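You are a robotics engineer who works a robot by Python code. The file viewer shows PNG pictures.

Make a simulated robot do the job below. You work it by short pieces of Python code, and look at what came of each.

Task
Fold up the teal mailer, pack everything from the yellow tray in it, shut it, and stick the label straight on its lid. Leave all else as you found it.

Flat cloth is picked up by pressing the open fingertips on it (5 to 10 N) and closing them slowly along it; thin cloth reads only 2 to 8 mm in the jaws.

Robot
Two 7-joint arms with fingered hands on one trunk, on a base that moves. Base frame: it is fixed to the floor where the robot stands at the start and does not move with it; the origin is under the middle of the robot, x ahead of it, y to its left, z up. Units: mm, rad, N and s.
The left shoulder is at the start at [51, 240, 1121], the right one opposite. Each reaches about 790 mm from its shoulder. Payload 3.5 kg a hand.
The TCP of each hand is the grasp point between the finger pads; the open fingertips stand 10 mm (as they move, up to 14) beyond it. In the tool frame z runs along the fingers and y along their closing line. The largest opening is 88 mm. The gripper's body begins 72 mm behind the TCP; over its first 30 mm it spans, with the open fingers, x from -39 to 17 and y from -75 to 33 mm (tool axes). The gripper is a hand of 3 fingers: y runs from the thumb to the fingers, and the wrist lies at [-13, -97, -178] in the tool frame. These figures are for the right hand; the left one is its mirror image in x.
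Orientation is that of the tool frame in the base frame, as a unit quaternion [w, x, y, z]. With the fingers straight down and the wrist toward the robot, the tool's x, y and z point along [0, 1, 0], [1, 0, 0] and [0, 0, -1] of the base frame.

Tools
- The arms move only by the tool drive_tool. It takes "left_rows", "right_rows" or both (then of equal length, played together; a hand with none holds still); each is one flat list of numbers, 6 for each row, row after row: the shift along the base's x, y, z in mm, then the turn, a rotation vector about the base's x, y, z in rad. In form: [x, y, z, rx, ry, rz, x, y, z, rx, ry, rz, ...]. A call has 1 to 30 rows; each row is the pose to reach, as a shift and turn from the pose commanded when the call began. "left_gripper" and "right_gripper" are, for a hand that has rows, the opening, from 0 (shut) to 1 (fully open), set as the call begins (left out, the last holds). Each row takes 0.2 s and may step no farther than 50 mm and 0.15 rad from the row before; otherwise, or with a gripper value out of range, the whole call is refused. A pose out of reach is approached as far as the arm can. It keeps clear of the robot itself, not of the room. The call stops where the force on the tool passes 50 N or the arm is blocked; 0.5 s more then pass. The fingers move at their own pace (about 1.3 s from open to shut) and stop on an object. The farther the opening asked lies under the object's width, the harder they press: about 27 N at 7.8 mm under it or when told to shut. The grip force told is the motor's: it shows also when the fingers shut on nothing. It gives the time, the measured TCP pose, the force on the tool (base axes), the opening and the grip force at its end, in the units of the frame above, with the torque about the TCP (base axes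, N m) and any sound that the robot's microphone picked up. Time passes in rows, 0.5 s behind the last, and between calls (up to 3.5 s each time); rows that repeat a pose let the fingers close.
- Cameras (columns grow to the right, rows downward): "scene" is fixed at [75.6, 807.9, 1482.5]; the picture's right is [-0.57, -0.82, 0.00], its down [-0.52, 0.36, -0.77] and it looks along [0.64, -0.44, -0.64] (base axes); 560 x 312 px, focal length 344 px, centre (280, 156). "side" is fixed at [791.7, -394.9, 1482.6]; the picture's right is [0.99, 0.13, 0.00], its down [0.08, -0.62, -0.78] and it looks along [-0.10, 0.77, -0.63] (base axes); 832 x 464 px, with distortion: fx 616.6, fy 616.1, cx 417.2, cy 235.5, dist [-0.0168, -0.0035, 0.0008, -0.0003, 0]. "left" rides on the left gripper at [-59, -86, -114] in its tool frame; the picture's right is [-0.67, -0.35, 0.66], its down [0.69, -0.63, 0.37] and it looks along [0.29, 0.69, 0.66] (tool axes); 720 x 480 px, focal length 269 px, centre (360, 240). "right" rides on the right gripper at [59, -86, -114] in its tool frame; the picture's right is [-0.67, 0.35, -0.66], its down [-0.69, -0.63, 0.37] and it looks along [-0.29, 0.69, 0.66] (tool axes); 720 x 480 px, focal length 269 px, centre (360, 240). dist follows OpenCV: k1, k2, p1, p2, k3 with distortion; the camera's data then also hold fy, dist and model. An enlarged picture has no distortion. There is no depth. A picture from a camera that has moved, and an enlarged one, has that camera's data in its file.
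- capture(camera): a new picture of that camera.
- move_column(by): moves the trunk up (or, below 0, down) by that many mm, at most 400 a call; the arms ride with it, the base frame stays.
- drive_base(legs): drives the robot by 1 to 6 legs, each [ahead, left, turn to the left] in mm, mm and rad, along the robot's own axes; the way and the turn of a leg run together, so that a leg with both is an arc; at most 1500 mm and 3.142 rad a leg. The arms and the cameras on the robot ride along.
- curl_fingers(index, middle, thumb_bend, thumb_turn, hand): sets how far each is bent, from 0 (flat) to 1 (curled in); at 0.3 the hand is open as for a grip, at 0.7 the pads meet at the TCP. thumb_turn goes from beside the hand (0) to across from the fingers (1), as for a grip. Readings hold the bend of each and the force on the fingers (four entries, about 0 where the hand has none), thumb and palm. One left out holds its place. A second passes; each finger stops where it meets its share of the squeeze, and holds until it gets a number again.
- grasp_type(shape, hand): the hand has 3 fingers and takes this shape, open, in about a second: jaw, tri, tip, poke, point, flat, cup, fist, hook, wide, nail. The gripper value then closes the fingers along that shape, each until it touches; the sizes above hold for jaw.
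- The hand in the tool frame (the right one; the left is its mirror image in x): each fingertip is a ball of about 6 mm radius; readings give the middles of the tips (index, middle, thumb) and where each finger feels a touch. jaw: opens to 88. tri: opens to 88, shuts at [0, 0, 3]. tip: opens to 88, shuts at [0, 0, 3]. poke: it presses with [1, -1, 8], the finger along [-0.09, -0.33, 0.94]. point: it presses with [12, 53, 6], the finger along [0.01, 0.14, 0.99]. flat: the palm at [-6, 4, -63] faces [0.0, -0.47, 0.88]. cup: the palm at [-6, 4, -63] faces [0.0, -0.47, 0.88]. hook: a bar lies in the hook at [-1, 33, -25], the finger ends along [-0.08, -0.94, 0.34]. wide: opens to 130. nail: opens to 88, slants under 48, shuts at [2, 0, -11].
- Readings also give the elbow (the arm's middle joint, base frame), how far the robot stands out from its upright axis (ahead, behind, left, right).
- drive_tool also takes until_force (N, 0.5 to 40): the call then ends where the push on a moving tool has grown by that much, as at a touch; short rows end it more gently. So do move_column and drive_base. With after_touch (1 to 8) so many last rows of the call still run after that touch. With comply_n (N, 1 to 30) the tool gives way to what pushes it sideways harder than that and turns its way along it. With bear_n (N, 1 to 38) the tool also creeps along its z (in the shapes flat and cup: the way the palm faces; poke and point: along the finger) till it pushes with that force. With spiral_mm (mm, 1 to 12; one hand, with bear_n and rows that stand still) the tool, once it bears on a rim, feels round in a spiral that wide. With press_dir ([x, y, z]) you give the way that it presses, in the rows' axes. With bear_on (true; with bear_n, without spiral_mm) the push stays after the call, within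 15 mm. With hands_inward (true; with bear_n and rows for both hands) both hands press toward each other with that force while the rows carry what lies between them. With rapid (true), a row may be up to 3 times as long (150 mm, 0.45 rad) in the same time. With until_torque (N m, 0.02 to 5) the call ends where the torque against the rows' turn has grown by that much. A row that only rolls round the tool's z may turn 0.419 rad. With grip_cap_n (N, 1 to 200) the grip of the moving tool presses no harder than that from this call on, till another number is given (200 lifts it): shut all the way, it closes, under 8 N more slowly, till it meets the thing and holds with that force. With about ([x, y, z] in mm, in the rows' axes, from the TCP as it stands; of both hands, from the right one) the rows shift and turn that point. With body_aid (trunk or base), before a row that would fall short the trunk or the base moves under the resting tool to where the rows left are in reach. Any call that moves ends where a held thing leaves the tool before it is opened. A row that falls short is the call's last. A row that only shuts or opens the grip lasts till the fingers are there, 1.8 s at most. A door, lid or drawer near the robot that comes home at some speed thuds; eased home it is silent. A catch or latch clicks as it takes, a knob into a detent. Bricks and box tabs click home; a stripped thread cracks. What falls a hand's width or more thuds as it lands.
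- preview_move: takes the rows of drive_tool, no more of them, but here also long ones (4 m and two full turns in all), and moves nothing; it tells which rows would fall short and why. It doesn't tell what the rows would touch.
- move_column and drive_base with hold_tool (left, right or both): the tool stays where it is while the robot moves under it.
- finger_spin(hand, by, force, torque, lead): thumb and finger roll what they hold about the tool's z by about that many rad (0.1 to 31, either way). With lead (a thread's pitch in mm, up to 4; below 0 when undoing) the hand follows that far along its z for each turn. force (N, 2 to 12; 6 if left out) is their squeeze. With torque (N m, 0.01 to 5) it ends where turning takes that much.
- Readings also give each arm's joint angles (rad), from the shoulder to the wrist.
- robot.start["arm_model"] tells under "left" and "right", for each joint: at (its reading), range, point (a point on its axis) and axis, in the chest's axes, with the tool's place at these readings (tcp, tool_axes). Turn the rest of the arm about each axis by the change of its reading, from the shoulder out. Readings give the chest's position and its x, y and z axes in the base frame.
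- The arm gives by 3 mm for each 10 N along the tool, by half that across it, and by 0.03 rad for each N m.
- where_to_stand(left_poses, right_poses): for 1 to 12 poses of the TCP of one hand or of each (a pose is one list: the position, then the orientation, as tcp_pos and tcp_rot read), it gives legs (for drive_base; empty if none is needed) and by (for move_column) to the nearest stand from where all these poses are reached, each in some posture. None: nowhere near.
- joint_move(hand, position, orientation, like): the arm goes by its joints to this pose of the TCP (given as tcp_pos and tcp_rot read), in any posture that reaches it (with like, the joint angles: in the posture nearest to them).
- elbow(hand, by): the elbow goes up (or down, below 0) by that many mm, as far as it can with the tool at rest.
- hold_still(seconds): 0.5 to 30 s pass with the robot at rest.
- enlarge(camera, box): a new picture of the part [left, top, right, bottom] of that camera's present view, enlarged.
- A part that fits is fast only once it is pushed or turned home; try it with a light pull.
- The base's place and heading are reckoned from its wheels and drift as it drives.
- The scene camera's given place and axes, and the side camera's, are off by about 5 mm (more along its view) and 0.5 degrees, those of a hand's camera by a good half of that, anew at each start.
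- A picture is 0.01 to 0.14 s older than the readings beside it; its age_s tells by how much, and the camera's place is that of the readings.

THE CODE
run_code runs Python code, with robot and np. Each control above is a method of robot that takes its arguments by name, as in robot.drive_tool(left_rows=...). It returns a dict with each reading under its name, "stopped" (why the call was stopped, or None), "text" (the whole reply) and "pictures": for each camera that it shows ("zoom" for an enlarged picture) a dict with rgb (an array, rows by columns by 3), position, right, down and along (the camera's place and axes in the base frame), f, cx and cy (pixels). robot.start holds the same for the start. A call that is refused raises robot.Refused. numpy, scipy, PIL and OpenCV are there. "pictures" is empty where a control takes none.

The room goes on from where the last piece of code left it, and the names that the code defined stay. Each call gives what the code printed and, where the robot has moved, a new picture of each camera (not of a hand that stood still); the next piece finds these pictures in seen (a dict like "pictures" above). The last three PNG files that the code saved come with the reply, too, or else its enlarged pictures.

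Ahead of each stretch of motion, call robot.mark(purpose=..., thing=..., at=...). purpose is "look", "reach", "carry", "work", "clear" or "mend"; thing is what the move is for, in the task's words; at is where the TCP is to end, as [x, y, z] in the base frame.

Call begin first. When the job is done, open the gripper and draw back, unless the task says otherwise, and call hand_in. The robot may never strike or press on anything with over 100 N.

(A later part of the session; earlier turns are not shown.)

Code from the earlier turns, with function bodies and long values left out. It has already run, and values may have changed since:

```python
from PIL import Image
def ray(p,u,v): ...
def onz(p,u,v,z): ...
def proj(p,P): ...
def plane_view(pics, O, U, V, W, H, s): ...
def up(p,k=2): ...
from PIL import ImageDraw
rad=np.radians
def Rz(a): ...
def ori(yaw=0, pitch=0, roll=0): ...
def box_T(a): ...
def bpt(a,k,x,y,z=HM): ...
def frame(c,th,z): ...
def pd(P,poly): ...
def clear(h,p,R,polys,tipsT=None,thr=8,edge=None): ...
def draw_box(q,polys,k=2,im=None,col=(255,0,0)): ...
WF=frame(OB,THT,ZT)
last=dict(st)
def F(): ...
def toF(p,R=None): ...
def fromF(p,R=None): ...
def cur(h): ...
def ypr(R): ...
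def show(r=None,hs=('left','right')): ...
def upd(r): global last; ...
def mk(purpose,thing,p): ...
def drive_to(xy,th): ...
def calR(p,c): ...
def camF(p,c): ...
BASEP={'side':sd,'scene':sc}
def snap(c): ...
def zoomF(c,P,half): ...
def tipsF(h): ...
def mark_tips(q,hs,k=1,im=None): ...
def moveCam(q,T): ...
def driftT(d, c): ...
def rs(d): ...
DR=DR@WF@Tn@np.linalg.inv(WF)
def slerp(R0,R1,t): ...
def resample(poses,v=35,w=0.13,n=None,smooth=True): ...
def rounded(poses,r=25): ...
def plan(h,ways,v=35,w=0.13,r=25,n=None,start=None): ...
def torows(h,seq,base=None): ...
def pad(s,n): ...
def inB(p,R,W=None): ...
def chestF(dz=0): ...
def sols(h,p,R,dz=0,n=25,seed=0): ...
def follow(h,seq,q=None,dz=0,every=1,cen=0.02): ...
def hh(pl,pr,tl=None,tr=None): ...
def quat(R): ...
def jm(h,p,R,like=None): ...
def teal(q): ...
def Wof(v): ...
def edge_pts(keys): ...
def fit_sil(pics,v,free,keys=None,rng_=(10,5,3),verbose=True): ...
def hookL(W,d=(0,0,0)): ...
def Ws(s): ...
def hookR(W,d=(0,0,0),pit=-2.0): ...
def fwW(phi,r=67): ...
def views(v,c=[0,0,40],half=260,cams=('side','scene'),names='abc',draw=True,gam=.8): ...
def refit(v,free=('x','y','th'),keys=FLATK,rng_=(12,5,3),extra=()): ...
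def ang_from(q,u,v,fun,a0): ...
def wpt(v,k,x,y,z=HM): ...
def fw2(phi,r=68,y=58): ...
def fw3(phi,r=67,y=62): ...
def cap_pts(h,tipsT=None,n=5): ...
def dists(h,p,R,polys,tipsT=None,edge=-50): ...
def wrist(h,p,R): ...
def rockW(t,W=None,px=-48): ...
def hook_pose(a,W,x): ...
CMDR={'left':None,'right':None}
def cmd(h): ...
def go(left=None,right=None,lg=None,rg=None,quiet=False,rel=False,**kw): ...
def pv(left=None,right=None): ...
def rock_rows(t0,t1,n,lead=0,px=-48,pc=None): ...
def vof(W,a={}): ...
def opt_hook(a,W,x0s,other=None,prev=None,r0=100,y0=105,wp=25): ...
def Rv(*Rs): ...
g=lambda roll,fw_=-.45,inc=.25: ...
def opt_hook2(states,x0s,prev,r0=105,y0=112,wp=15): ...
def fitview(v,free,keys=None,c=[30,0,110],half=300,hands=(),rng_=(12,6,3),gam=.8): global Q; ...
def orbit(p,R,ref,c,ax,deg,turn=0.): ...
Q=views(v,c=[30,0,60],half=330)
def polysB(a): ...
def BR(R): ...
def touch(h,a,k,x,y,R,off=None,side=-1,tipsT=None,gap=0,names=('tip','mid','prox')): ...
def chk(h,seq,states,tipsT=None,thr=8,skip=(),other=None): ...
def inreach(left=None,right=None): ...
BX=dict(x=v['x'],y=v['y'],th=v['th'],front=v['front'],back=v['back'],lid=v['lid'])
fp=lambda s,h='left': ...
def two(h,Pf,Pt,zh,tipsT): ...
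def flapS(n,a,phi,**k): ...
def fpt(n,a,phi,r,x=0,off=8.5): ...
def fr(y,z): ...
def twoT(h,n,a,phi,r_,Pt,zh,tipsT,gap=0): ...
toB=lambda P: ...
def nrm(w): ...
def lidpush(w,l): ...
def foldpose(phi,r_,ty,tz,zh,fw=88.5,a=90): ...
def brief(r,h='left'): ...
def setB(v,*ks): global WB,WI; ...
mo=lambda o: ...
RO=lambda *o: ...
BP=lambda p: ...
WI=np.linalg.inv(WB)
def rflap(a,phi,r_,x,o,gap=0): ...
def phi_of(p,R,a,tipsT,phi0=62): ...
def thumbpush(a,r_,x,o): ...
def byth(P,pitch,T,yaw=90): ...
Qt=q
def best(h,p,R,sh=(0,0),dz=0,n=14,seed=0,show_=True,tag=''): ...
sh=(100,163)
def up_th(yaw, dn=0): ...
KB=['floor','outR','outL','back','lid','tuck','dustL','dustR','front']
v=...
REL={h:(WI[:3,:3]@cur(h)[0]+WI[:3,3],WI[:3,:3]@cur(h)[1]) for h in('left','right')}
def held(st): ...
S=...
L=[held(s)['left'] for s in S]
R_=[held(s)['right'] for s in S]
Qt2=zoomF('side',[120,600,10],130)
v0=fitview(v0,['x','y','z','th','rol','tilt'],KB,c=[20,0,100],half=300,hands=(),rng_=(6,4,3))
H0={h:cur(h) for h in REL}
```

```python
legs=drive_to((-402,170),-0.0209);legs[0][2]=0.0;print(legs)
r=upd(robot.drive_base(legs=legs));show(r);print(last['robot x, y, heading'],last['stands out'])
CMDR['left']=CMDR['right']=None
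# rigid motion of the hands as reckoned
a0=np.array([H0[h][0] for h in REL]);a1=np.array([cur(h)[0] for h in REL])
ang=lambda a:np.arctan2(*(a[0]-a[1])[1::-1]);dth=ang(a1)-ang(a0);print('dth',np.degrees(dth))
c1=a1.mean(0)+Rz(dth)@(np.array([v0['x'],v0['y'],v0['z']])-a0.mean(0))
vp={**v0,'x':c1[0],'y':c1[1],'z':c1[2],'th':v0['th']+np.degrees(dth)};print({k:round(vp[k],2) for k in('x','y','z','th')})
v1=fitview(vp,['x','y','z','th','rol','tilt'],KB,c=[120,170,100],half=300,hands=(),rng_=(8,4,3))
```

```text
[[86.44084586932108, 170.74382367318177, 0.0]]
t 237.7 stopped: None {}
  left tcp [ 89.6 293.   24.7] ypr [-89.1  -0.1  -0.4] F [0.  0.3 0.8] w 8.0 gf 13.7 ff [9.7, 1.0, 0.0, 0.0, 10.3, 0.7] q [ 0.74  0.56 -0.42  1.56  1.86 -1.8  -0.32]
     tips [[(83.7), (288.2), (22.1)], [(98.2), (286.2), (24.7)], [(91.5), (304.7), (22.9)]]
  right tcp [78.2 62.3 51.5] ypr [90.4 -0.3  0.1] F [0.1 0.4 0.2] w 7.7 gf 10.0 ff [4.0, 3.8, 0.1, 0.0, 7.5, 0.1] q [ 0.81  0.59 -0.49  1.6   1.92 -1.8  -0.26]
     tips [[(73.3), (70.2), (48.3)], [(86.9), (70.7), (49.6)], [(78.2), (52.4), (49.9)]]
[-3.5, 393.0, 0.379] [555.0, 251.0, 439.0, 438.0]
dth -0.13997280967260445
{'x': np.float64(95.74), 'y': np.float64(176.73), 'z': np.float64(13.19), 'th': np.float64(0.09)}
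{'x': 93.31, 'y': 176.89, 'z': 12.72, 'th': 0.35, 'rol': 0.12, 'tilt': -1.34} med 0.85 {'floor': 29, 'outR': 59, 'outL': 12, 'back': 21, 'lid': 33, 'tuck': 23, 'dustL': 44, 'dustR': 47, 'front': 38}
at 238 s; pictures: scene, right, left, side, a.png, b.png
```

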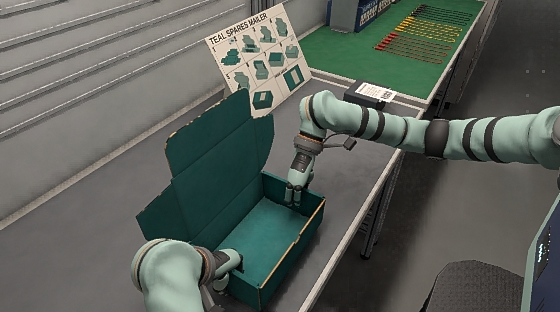

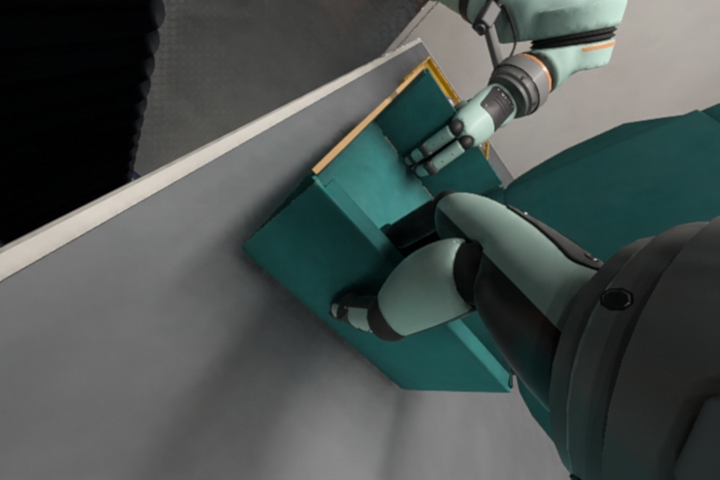

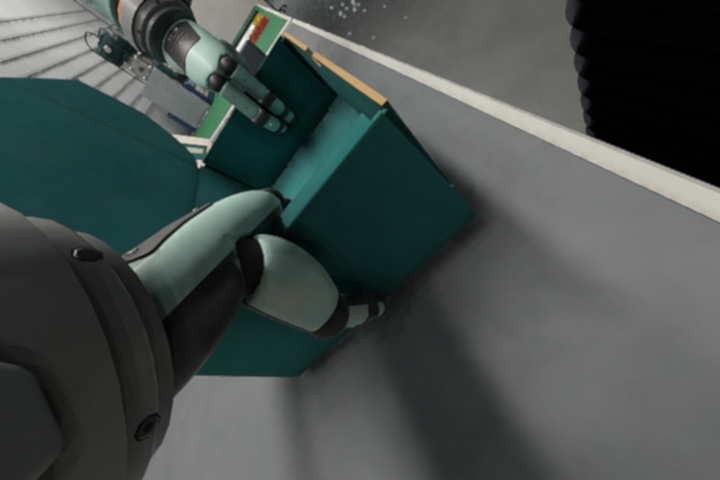

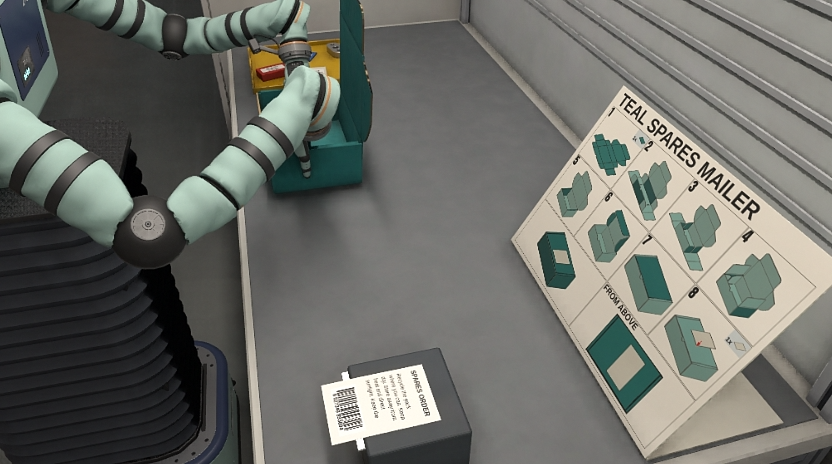

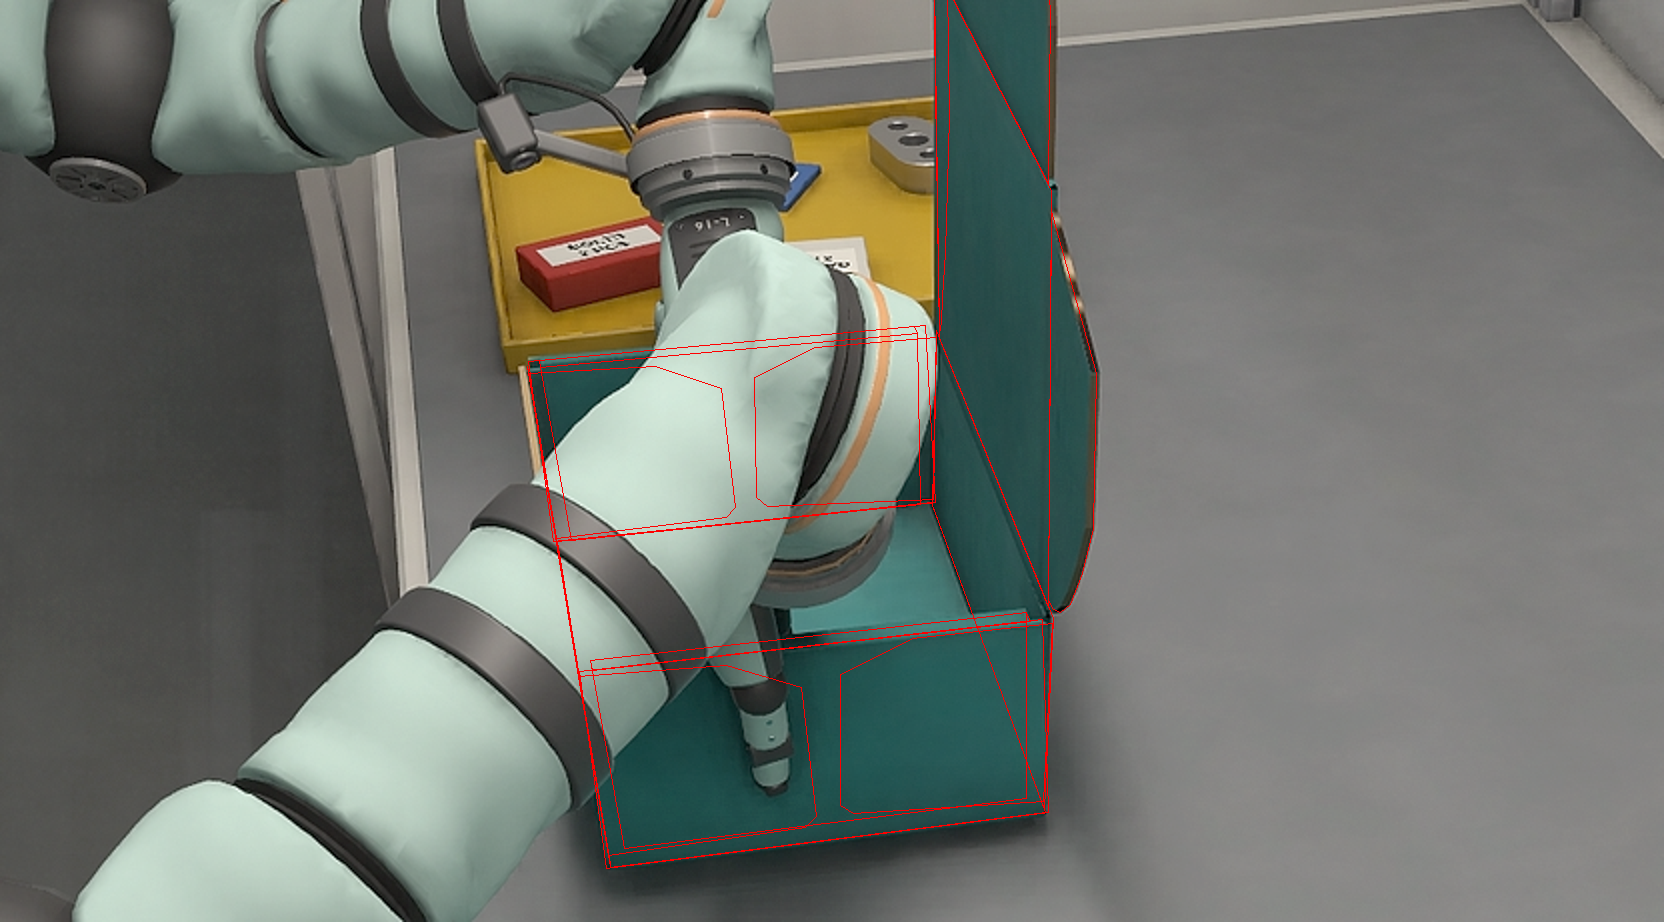

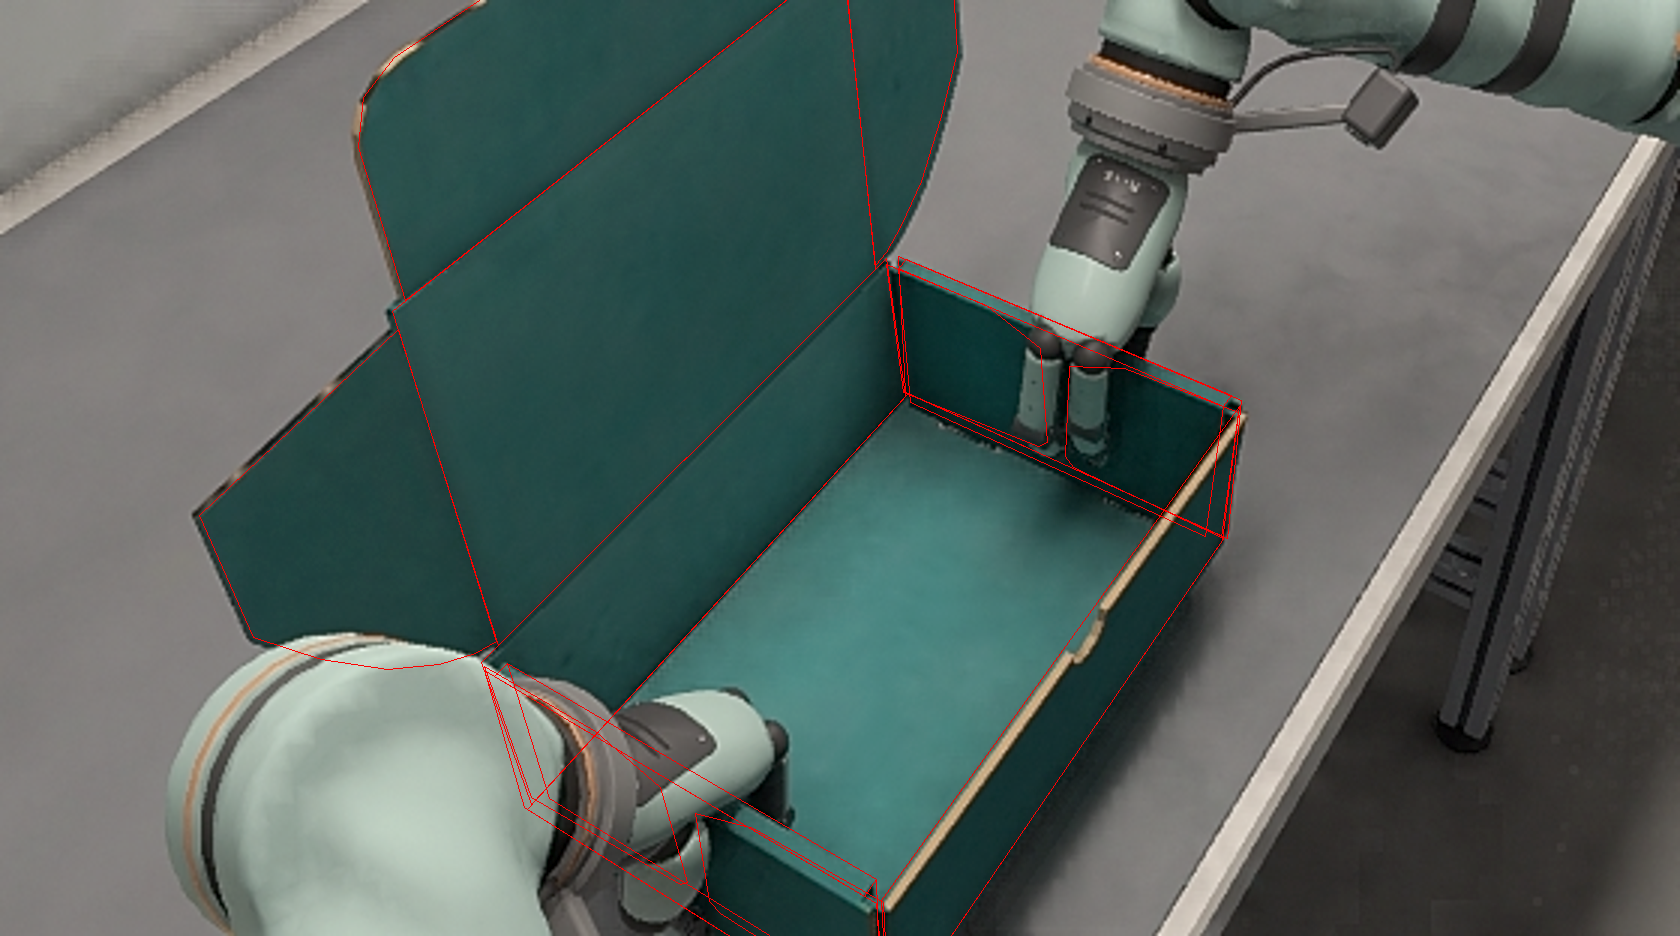

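```python
Qt3=zoomF('side',[100,600,10],130);up(Qt3,2).save('a.png')
def hgt(q,top,bot,z0=3):
    b=onz(q,bot[0]/2,bot[1]/2,z0);o,d=ray(q,top[0]/2,top[1]/2);t=((b-o)[:2]@d[:2])/(d[:2]@d[:2]);return b.round(1),(o+t*d).round(1)
print('bolts',hgt(Qt2,(712,497),(723,589)))
print('book',hgt(Qt2,(609,349),(611,368)),hgt(Qt2,(1087,273),(1089,291)))
print('flange',hgt(Qt2,(1385,271),(1388,352)))
print('tray in',hgt(Qt2,(1497,82),(1497,137)),hgt(Qt,(1466,610),(1469,673),0))
```

```text
bolts (array([ 95.7, 569.3,   3. ]), array([ 95.9, 569.3,  19.8]))
book (array([ 85.9, 670.8,   3. ]), array([ 86. , 670.8,   6.6])) (array([175. , 684.8,   3. ]), array([175. , 684.8,   6.5]))
flange (array([224.1, 642.8,   3. ]), array([224.7, 642.8,  18.3]))
tray in (array([261.3, 740.5,   3. ]), array([262. , 740.4,  13.8])) (array([264.6, 493.8,   0. ]), array([264.7, 493.8,  14.9]))
at 238 s; pictures: a.png
```

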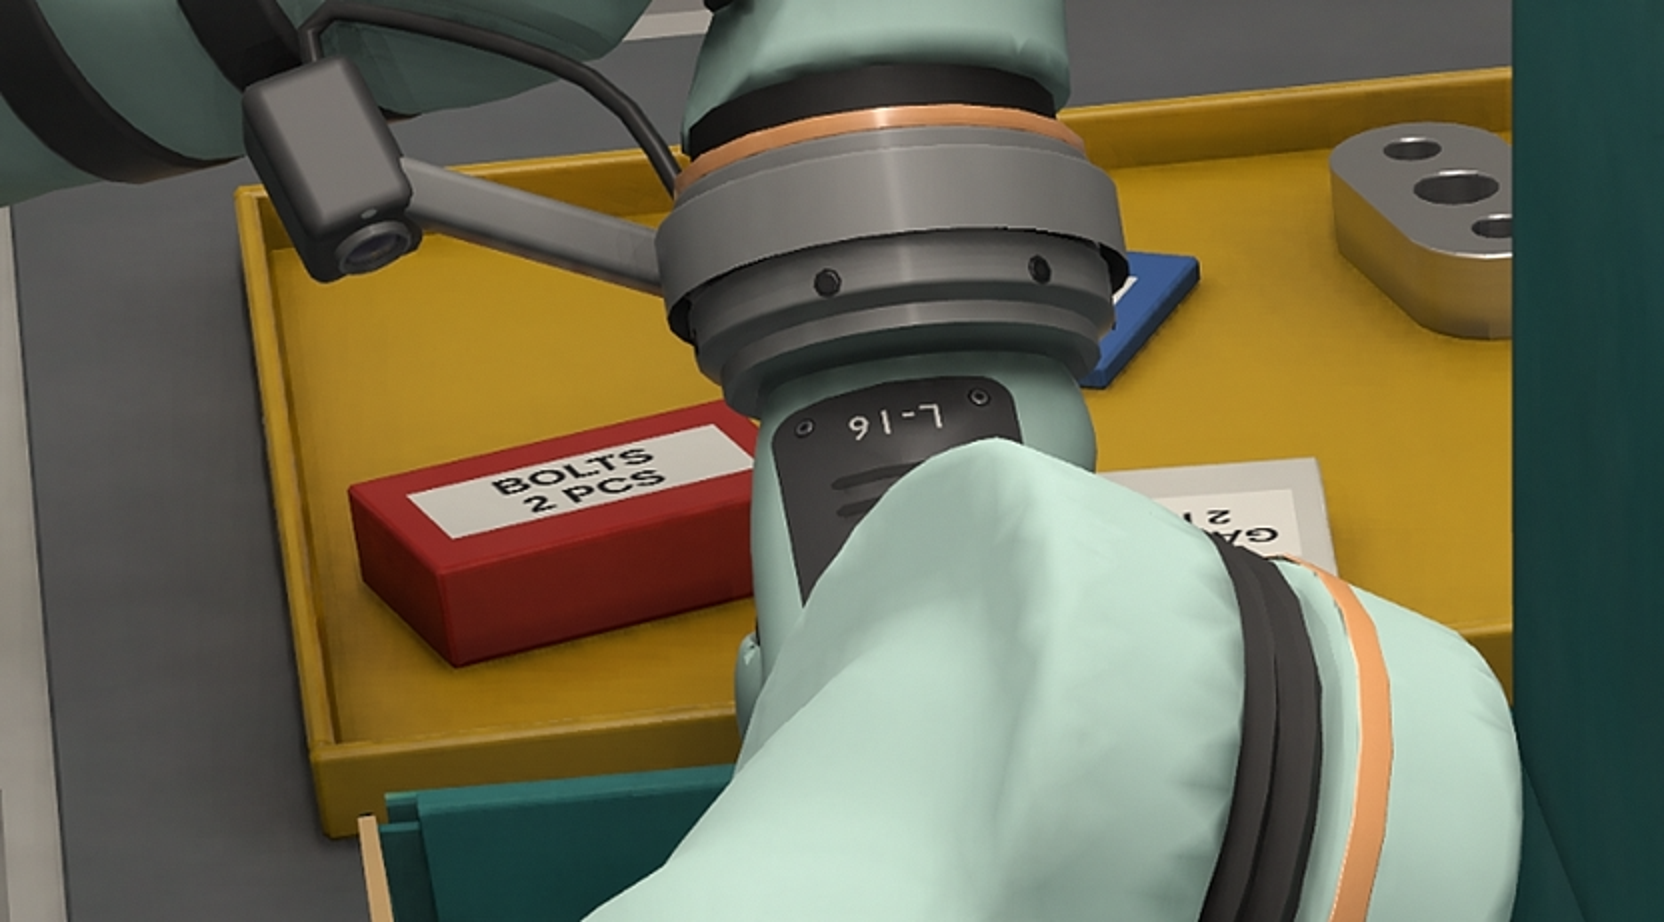

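```python
def rect(C,tag):
    C=np.array(C);e=[C[(i+1)%len(C)]-C[i] for i in range(len(C) if len(C)==4 else len(C)-1)]
    print(tag,C[:,:2].round(1).tolist(),'len',[round(float(np.linalg.norm(a)),1) for a in e],'dir',[round(float(np.degrees(np.arctan2(a[1],a[0]))),1) for a in e],'c',C.mean(0).round(1))
P=lambda q,u,v,z:onz(q,u/2,v/2,z)
rect([P(Qt3,349,489,19.8),P(Qt3,444,571,19.8),P(Qt2,712,497,19.8),P(Qt2,613,413,19.8)],'bolts')
rect([P(Qt2,609,349,6.6),P(Qt3,1106,371,6.6),P(Qt2,1087,272,6.6),P(Qt2,712,238,6.6)],'book')
for z in(12,15,18):rect([P(Qt2,1229,606,z),P(Qt2,1206,471,z),P(Qt2,1085,479,z)],f'gask {z}')
rect([P(Qt2,1302,162,18.3),P(Qt2,1346,200,18.3),P(Qt2,1390,239,18.3)],'fl holes')
print([P(Qt2,u,v,18.3).round(1) for u,v in[(1219,180),(1476,232),(1385,271),(1310,136)]])
Image.fromarray(plane_view([Qt,Qt3,Qt2],[290,760,10],[0,-1,0],[-1,0,0],290*3,300*3,3)).save('a.png')
b=camF(BASEP['side'],'side');im=Image.fromarray(b['rgb']).crop((240,25,380,100)).resize((1400,750),Image.LANCZOS);im.save('b.png')
```

```text
bolts [[16.9, 587.1], [30.4, 549.0], [95.9, 569.3], [82.8, 609.6]] len [40.4, 68.6, 42.4, 69.6] dir [-70.5, 17.2, 108.0, -161.1] c [ 56.5 578.7  19.8]
book [[86.0, 670.7], [152.0, 637.1], [175.0, 684.9], [109.5, 718.4]] len [74.1, 53.1, 73.6, 53.1] dir [-27.0, 64.3, 152.9, -116.2] c [130.6 677.8   6.6]
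gask 12 [[177.4, 520.3], [181.8, 577.2], [160.8, 579.1]] len [57.0, 21.1] dir [85.6, 174.9] c [173.3 558.9  12. ]
gask 15 [[176.6, 513.6], [181.0, 570.2], [160.1, 572.0]] len [56.8, 21.0] dir [85.6, 174.9] c [172.6 551.9  15. ]
gask 18 [[175.9, 506.9], [180.3, 563.2], [159.5, 565.0]] len [56.5, 20.9] dir [85.6, 174.9] c [171.9 545.   18. ]
fl holes [[218.1, 698.1], [223.2, 677.8], [228.0, 657.4]] len [20.9, 21.0] dir [-76.1, -76.6] c [223.1 677.8  18.3]
[array([201.9, 693.3,  18.3]), array([243.8, 656.8,  18.3]), array([224.7, 642.8,  18.3]), array([221.6, 710.5,  18.3])]
at 238 s; pictures: a.png, b.png
```

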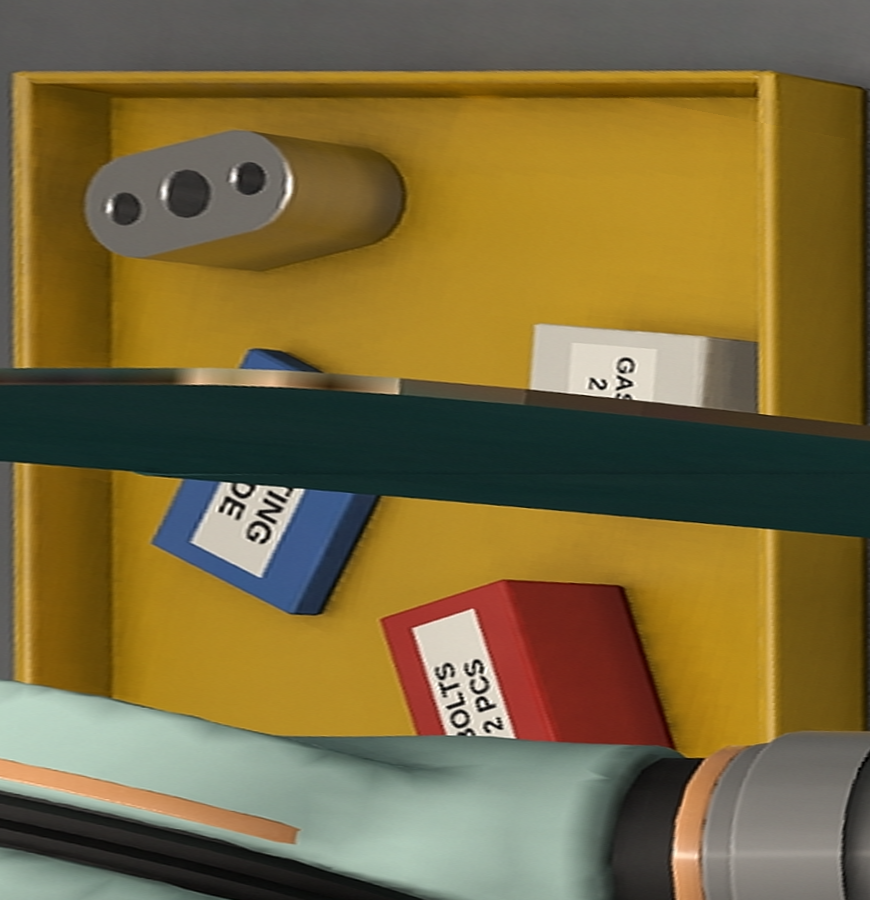

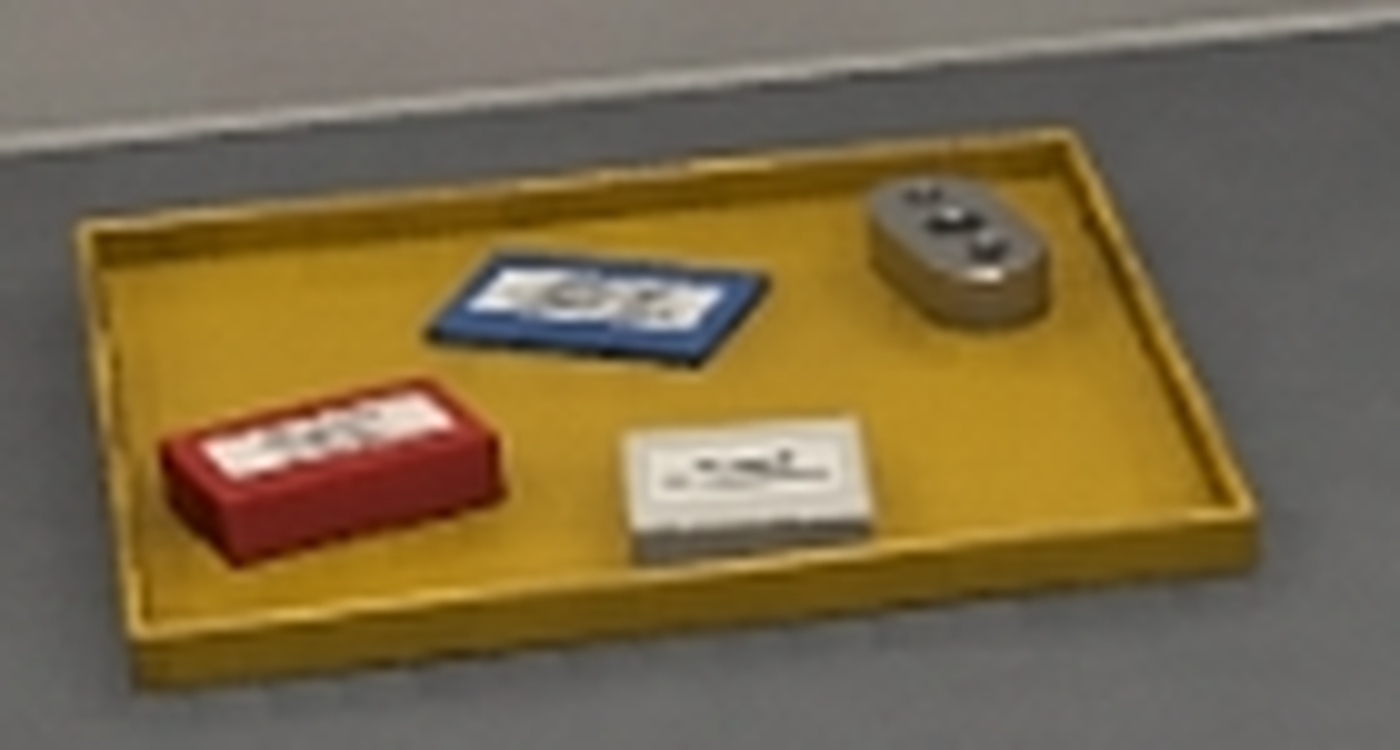

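```python
pl,Rl=cur('left');pr,Rr=cur('right')
L=[(pl-[0,0,d],Rl) for d in(7,12,14.2)];R_=[(pr-[0,0,d],Rr) for d in(7,12,14.8)]
mk('carry','teal mailer',L[-1][0])
r=go(left=L,right=R_)
v={**v1,'z':0,'tilt':0,'rol':0}
v=fitview(v,['x','y','th','front','back','lid'],KB,c=[120,170,100],half=300,hands=(),rng_=(8,4,3))
vH=fit_sil([snap('left'),snap('right')],v,['x','y','th'],KB,(5,3))
```

```text
rows 3 ['left_touch: [[-5.3, 3.1, 4.1], [8.9, 0.8, 0.9], [0.7, -8.8, 1.7]]', 'right_touch: [[4.6, 3.6, 3.2], [-9.1, 3.4, 2.2], [-0.1, -5.7, 2.5]]']
t 238.8 stopped: None {}
  left tcp [ 89.7 292.9  12.7] ypr [-89.    0.1  -0.2] F [-1.8 -1.5  2.9] w 6.9 gf 14.2 ff [13.3, 1.8, 0.0, 0.0, 11.7, 0.4] q [ 0.73  0.54 -0.42  1.52  1.83 -1.78 -0.36]
     tips [[(84.8), (288.7), (11.3)], [(98.9), (287.1), (11.9)], [(91.6), (304.6), (10.8)]]
  right tcp [76.9 61.1 38.2] ypr [90.3 -0.2 -0.1] F [0.8 2.3 2.5] w 7.7 gf 13.3 ff [4.3, 4.6, 0.0, 0.0, 7.9, 0.1] q [ 0.79  0.57 -0.49  1.58  1.89 -1.78 -0.3 ]
     tips [[(72.1), (69.0), (35.0)], [(85.7), (69.5), (36.3)], [(76.9), (51.2), (36.6)]]
{'x': 94.68, 'y': 176.99, 'th': 0.09, 'front': 87.64, 'back': 87.0, 'lid': 0.73} med 0.93 {'floor': 64, 'outR': 66, 'outL': 13, 'back': 21, 'lid': 38, 'tuck': 32, 'dustL': 47, 'dustR': 48, 'front': 48}
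{'x': 96.99, 'y': 178.86, 'th': -0.39} med 0.91 {'floor': 72, 'outR': 63, 'outL': 66, 'back': 13, 'lid': 9, 'dustR': 15, 'front': 72, 'dustL': 32}
at 239 s; pictures: scene, right, left, side, a.png, b.png
```

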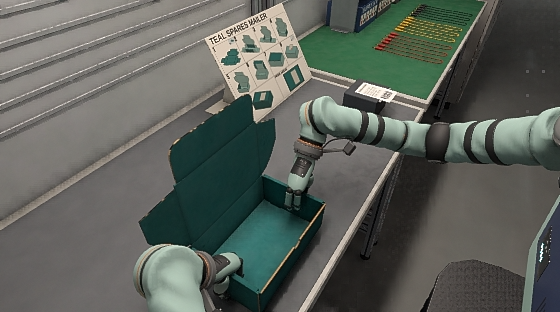

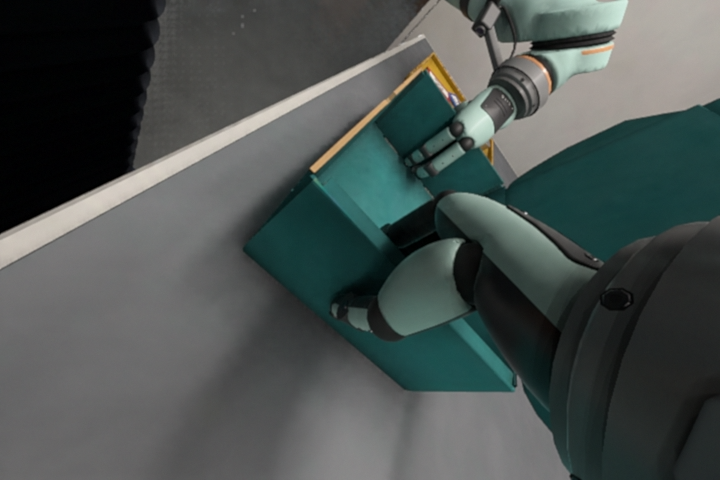

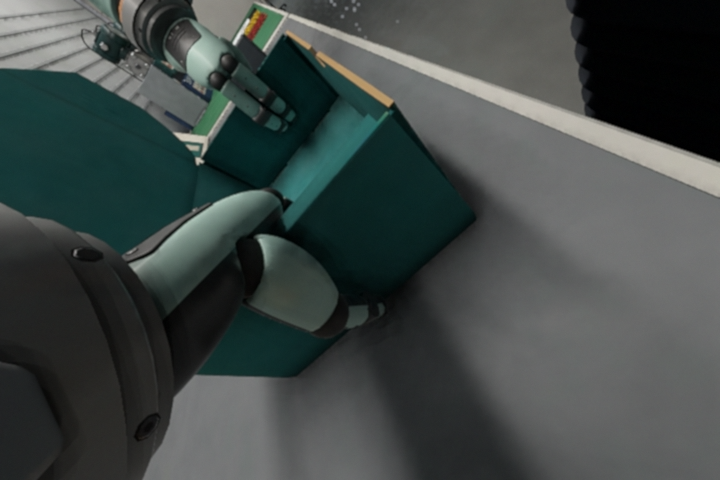

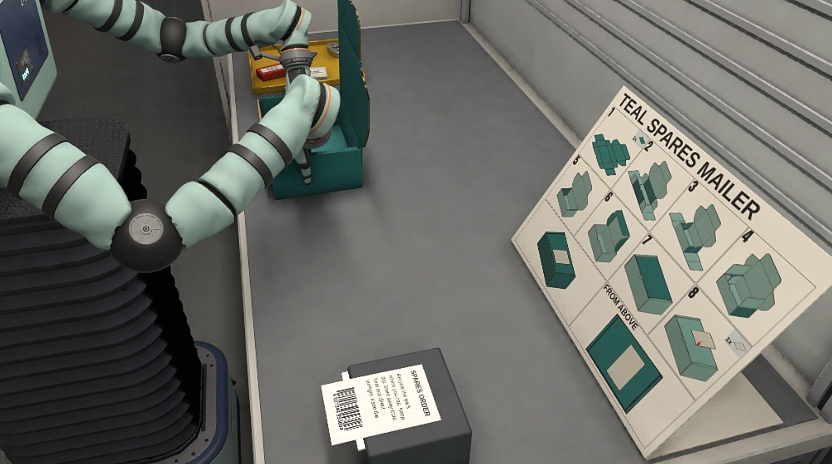

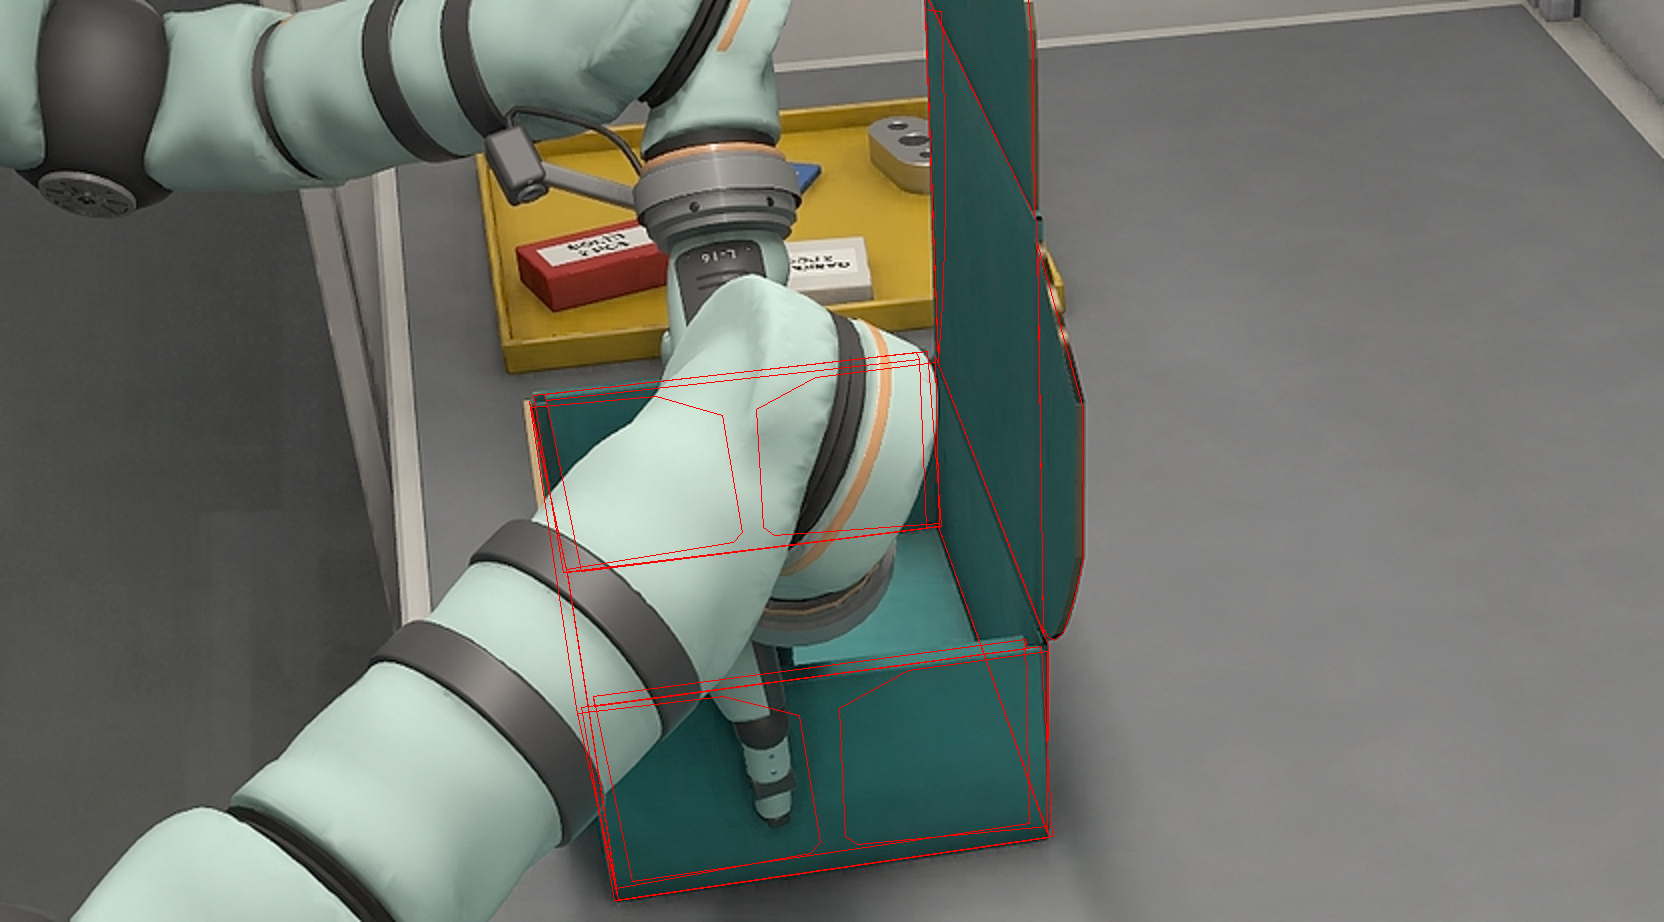

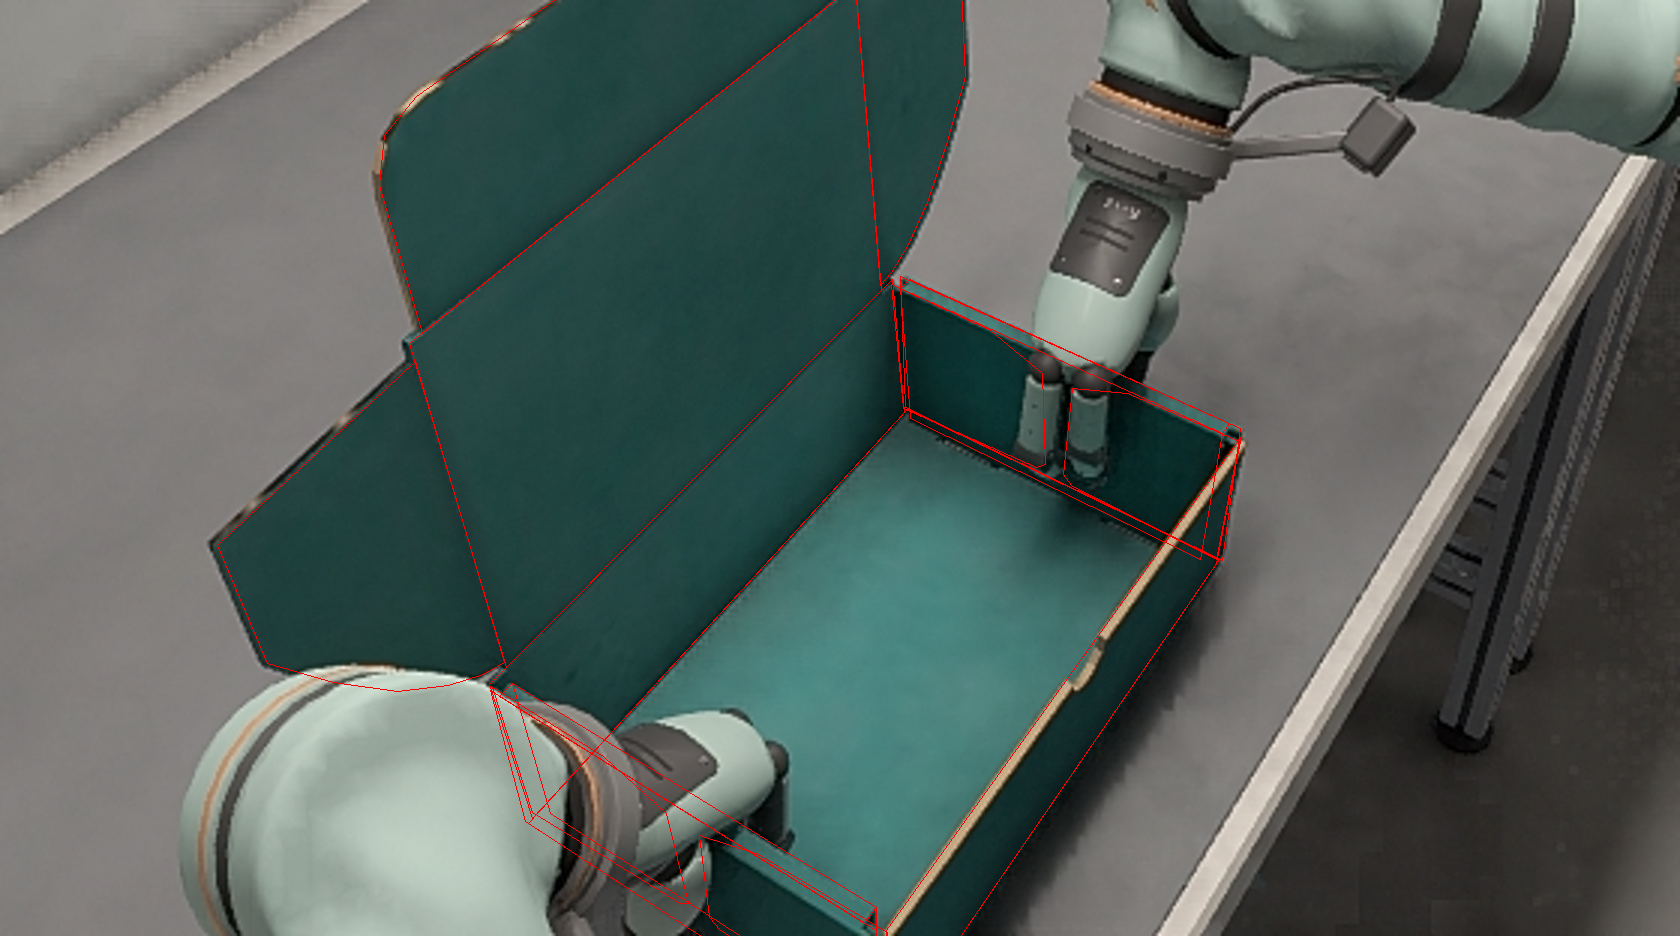

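```python
T_=np.eye(4);T_[:3,3]=WF[:3,:3]@[2.0,0.2,0];DR=T_@DR
setB(v,'front','back','lid','dustL','dustR','tuck');BX.update(front=87.5,back=87)
pl,Rl=cur('left');pr,Rr=cur('right')
BO=np.array([56.5,578.7,0])
L=[(pl,Rl)]*2+plan('left',[(pl+[0,0,110],Rl),([60,500,125],ori(-76)),(BO+[0,0,62],ori(-72))],v=42,r=22)
R_=[(pr,Rr)]*2+plan('right',[(pr+[0,0,95],Rr),inB([-20,-240,165],ori(65))],v=36,r=22)
n=max(len(L),len(R_));print(len(L),len(R_))
chk('left',L[2:8],[{}]*6,thr=10);chk('right',R_[2:],[{}]*20,thr=10)
if inreach(L,R_):
    mk('reach','bolts in the yellow tray',L[-1][0])
    r=go(left=L,right=R_,lg=.68,rg=.3,grip_cap_n=200)
    q=snap('left');QL=q
    box3=lambda c,l,w,th,z0,z1:{f'f{i}':np.array([np.r_[c[:2],0]+Rz(rad(th))@[a*l/2,b*w/2,z] for a,b in[(1,1),(1,-1),(-1,-1),(-1,1)]]) for i,z in enumerate((z0,z1))}
    IT={'bolts':(BO,69,41.5,18,3,19.8),'book':(np.array([130.6,677.8]),74,53,-26.5,3,6.6),'gask':(np.array([152,549]),54,57,-4.5,3,13),'flange':(np.array([223.1,677.8]),40,68,13.6,3,18.3)}
    def dit(q,k=2):
        im=up(q,k);d=ImageDraw.Draw(im)
        for nme,a in IT.items():
            for P_ in box3(*a).values():
                if (((P_-q['position'])@q['along'])>10).all():
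                    u=proj(q,P_)*k;d.line([tuple(x) for x in np.r_[u,u[:1]]],fill=(0,255,0))
        return im
    dit(q).save('a.png');dit(zoomF('side',[120,600,10],150)).save('b.png')
```

```text
12 9
0 [ 88. 293.  54.] [-89.    0.1  -0.2] {} 
1 [ 88. 293.  95.] [-89.    0.1  -0.2] {} 
2 [ 85. 314. 123.] [-87.7   0.1  -0.2] {} 
3 [ 79. 354. 123.] [-85.1   0.   -0.2] {} 
4 [ 74. 395. 124.] [-82.6   0.   -0.1] {} 
5 [ 69. 436. 124.] [-80.    0.   -0.1] {} 
0 [75. 61. 69.] [90.3 -0.2 -0.1] {} 
1 [ 75.  61. 100.] [90.3 -0.2 -0.1] {} 
2 [ 75.  55. 130.] [89.  -0.2 -0.1] {} 
3 [ 75.  27. 142.] [83.4 -0.2 -0.1] {} 
4 [ 75.  -3. 150.] [77.3 -0.1 -0. ] {} 
5 [ 75. -33. 157.] [71.2 -0.1 -0. ] {} 
6 [ 75. -63. 165.] [65.1 -0.   0. ] {} 
preview 12 ['every row is in reach']
rows 12 []
t 242.3 stopped: None {}
  left tcp [ 59.2 575.7  61. ] ypr [-72.1   0.2   0.3] F [-0.5 -0.4 -0.5] w 60.3 gf 0.0 ff [0.1, 0.0, 0.0, 0.1, 0.1, 0.1] q [ 0.42  1.01  0.02  1.46  2.21 -1.91 -0.52]
     tips [[(65.5), (540.2), (58.3)], [(79.0), (543.9), (58.5)], [(47.9), (610.6), (58.1)]]
  right tcp [ 72.4 -61.3 164.2] ypr [64.8  0.1 -0.1] F [ 0.5  0.3 -0.3] w 37.8 gf 0.1 ff [0.0, 0.0, 0.0, 0.0, 0.0, 0.1] q [ 0.78  0.99 -0.28  1.82  2.08 -1.76  0.11]
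     tips [[(78.6), (-36.0), (161.3)], [(91.5), (-42.9), (160.9)], [(61.1), (-85.2), (162.1)]]
at 242 s; pictures: scene, right, left, side, a.png, b.png
```

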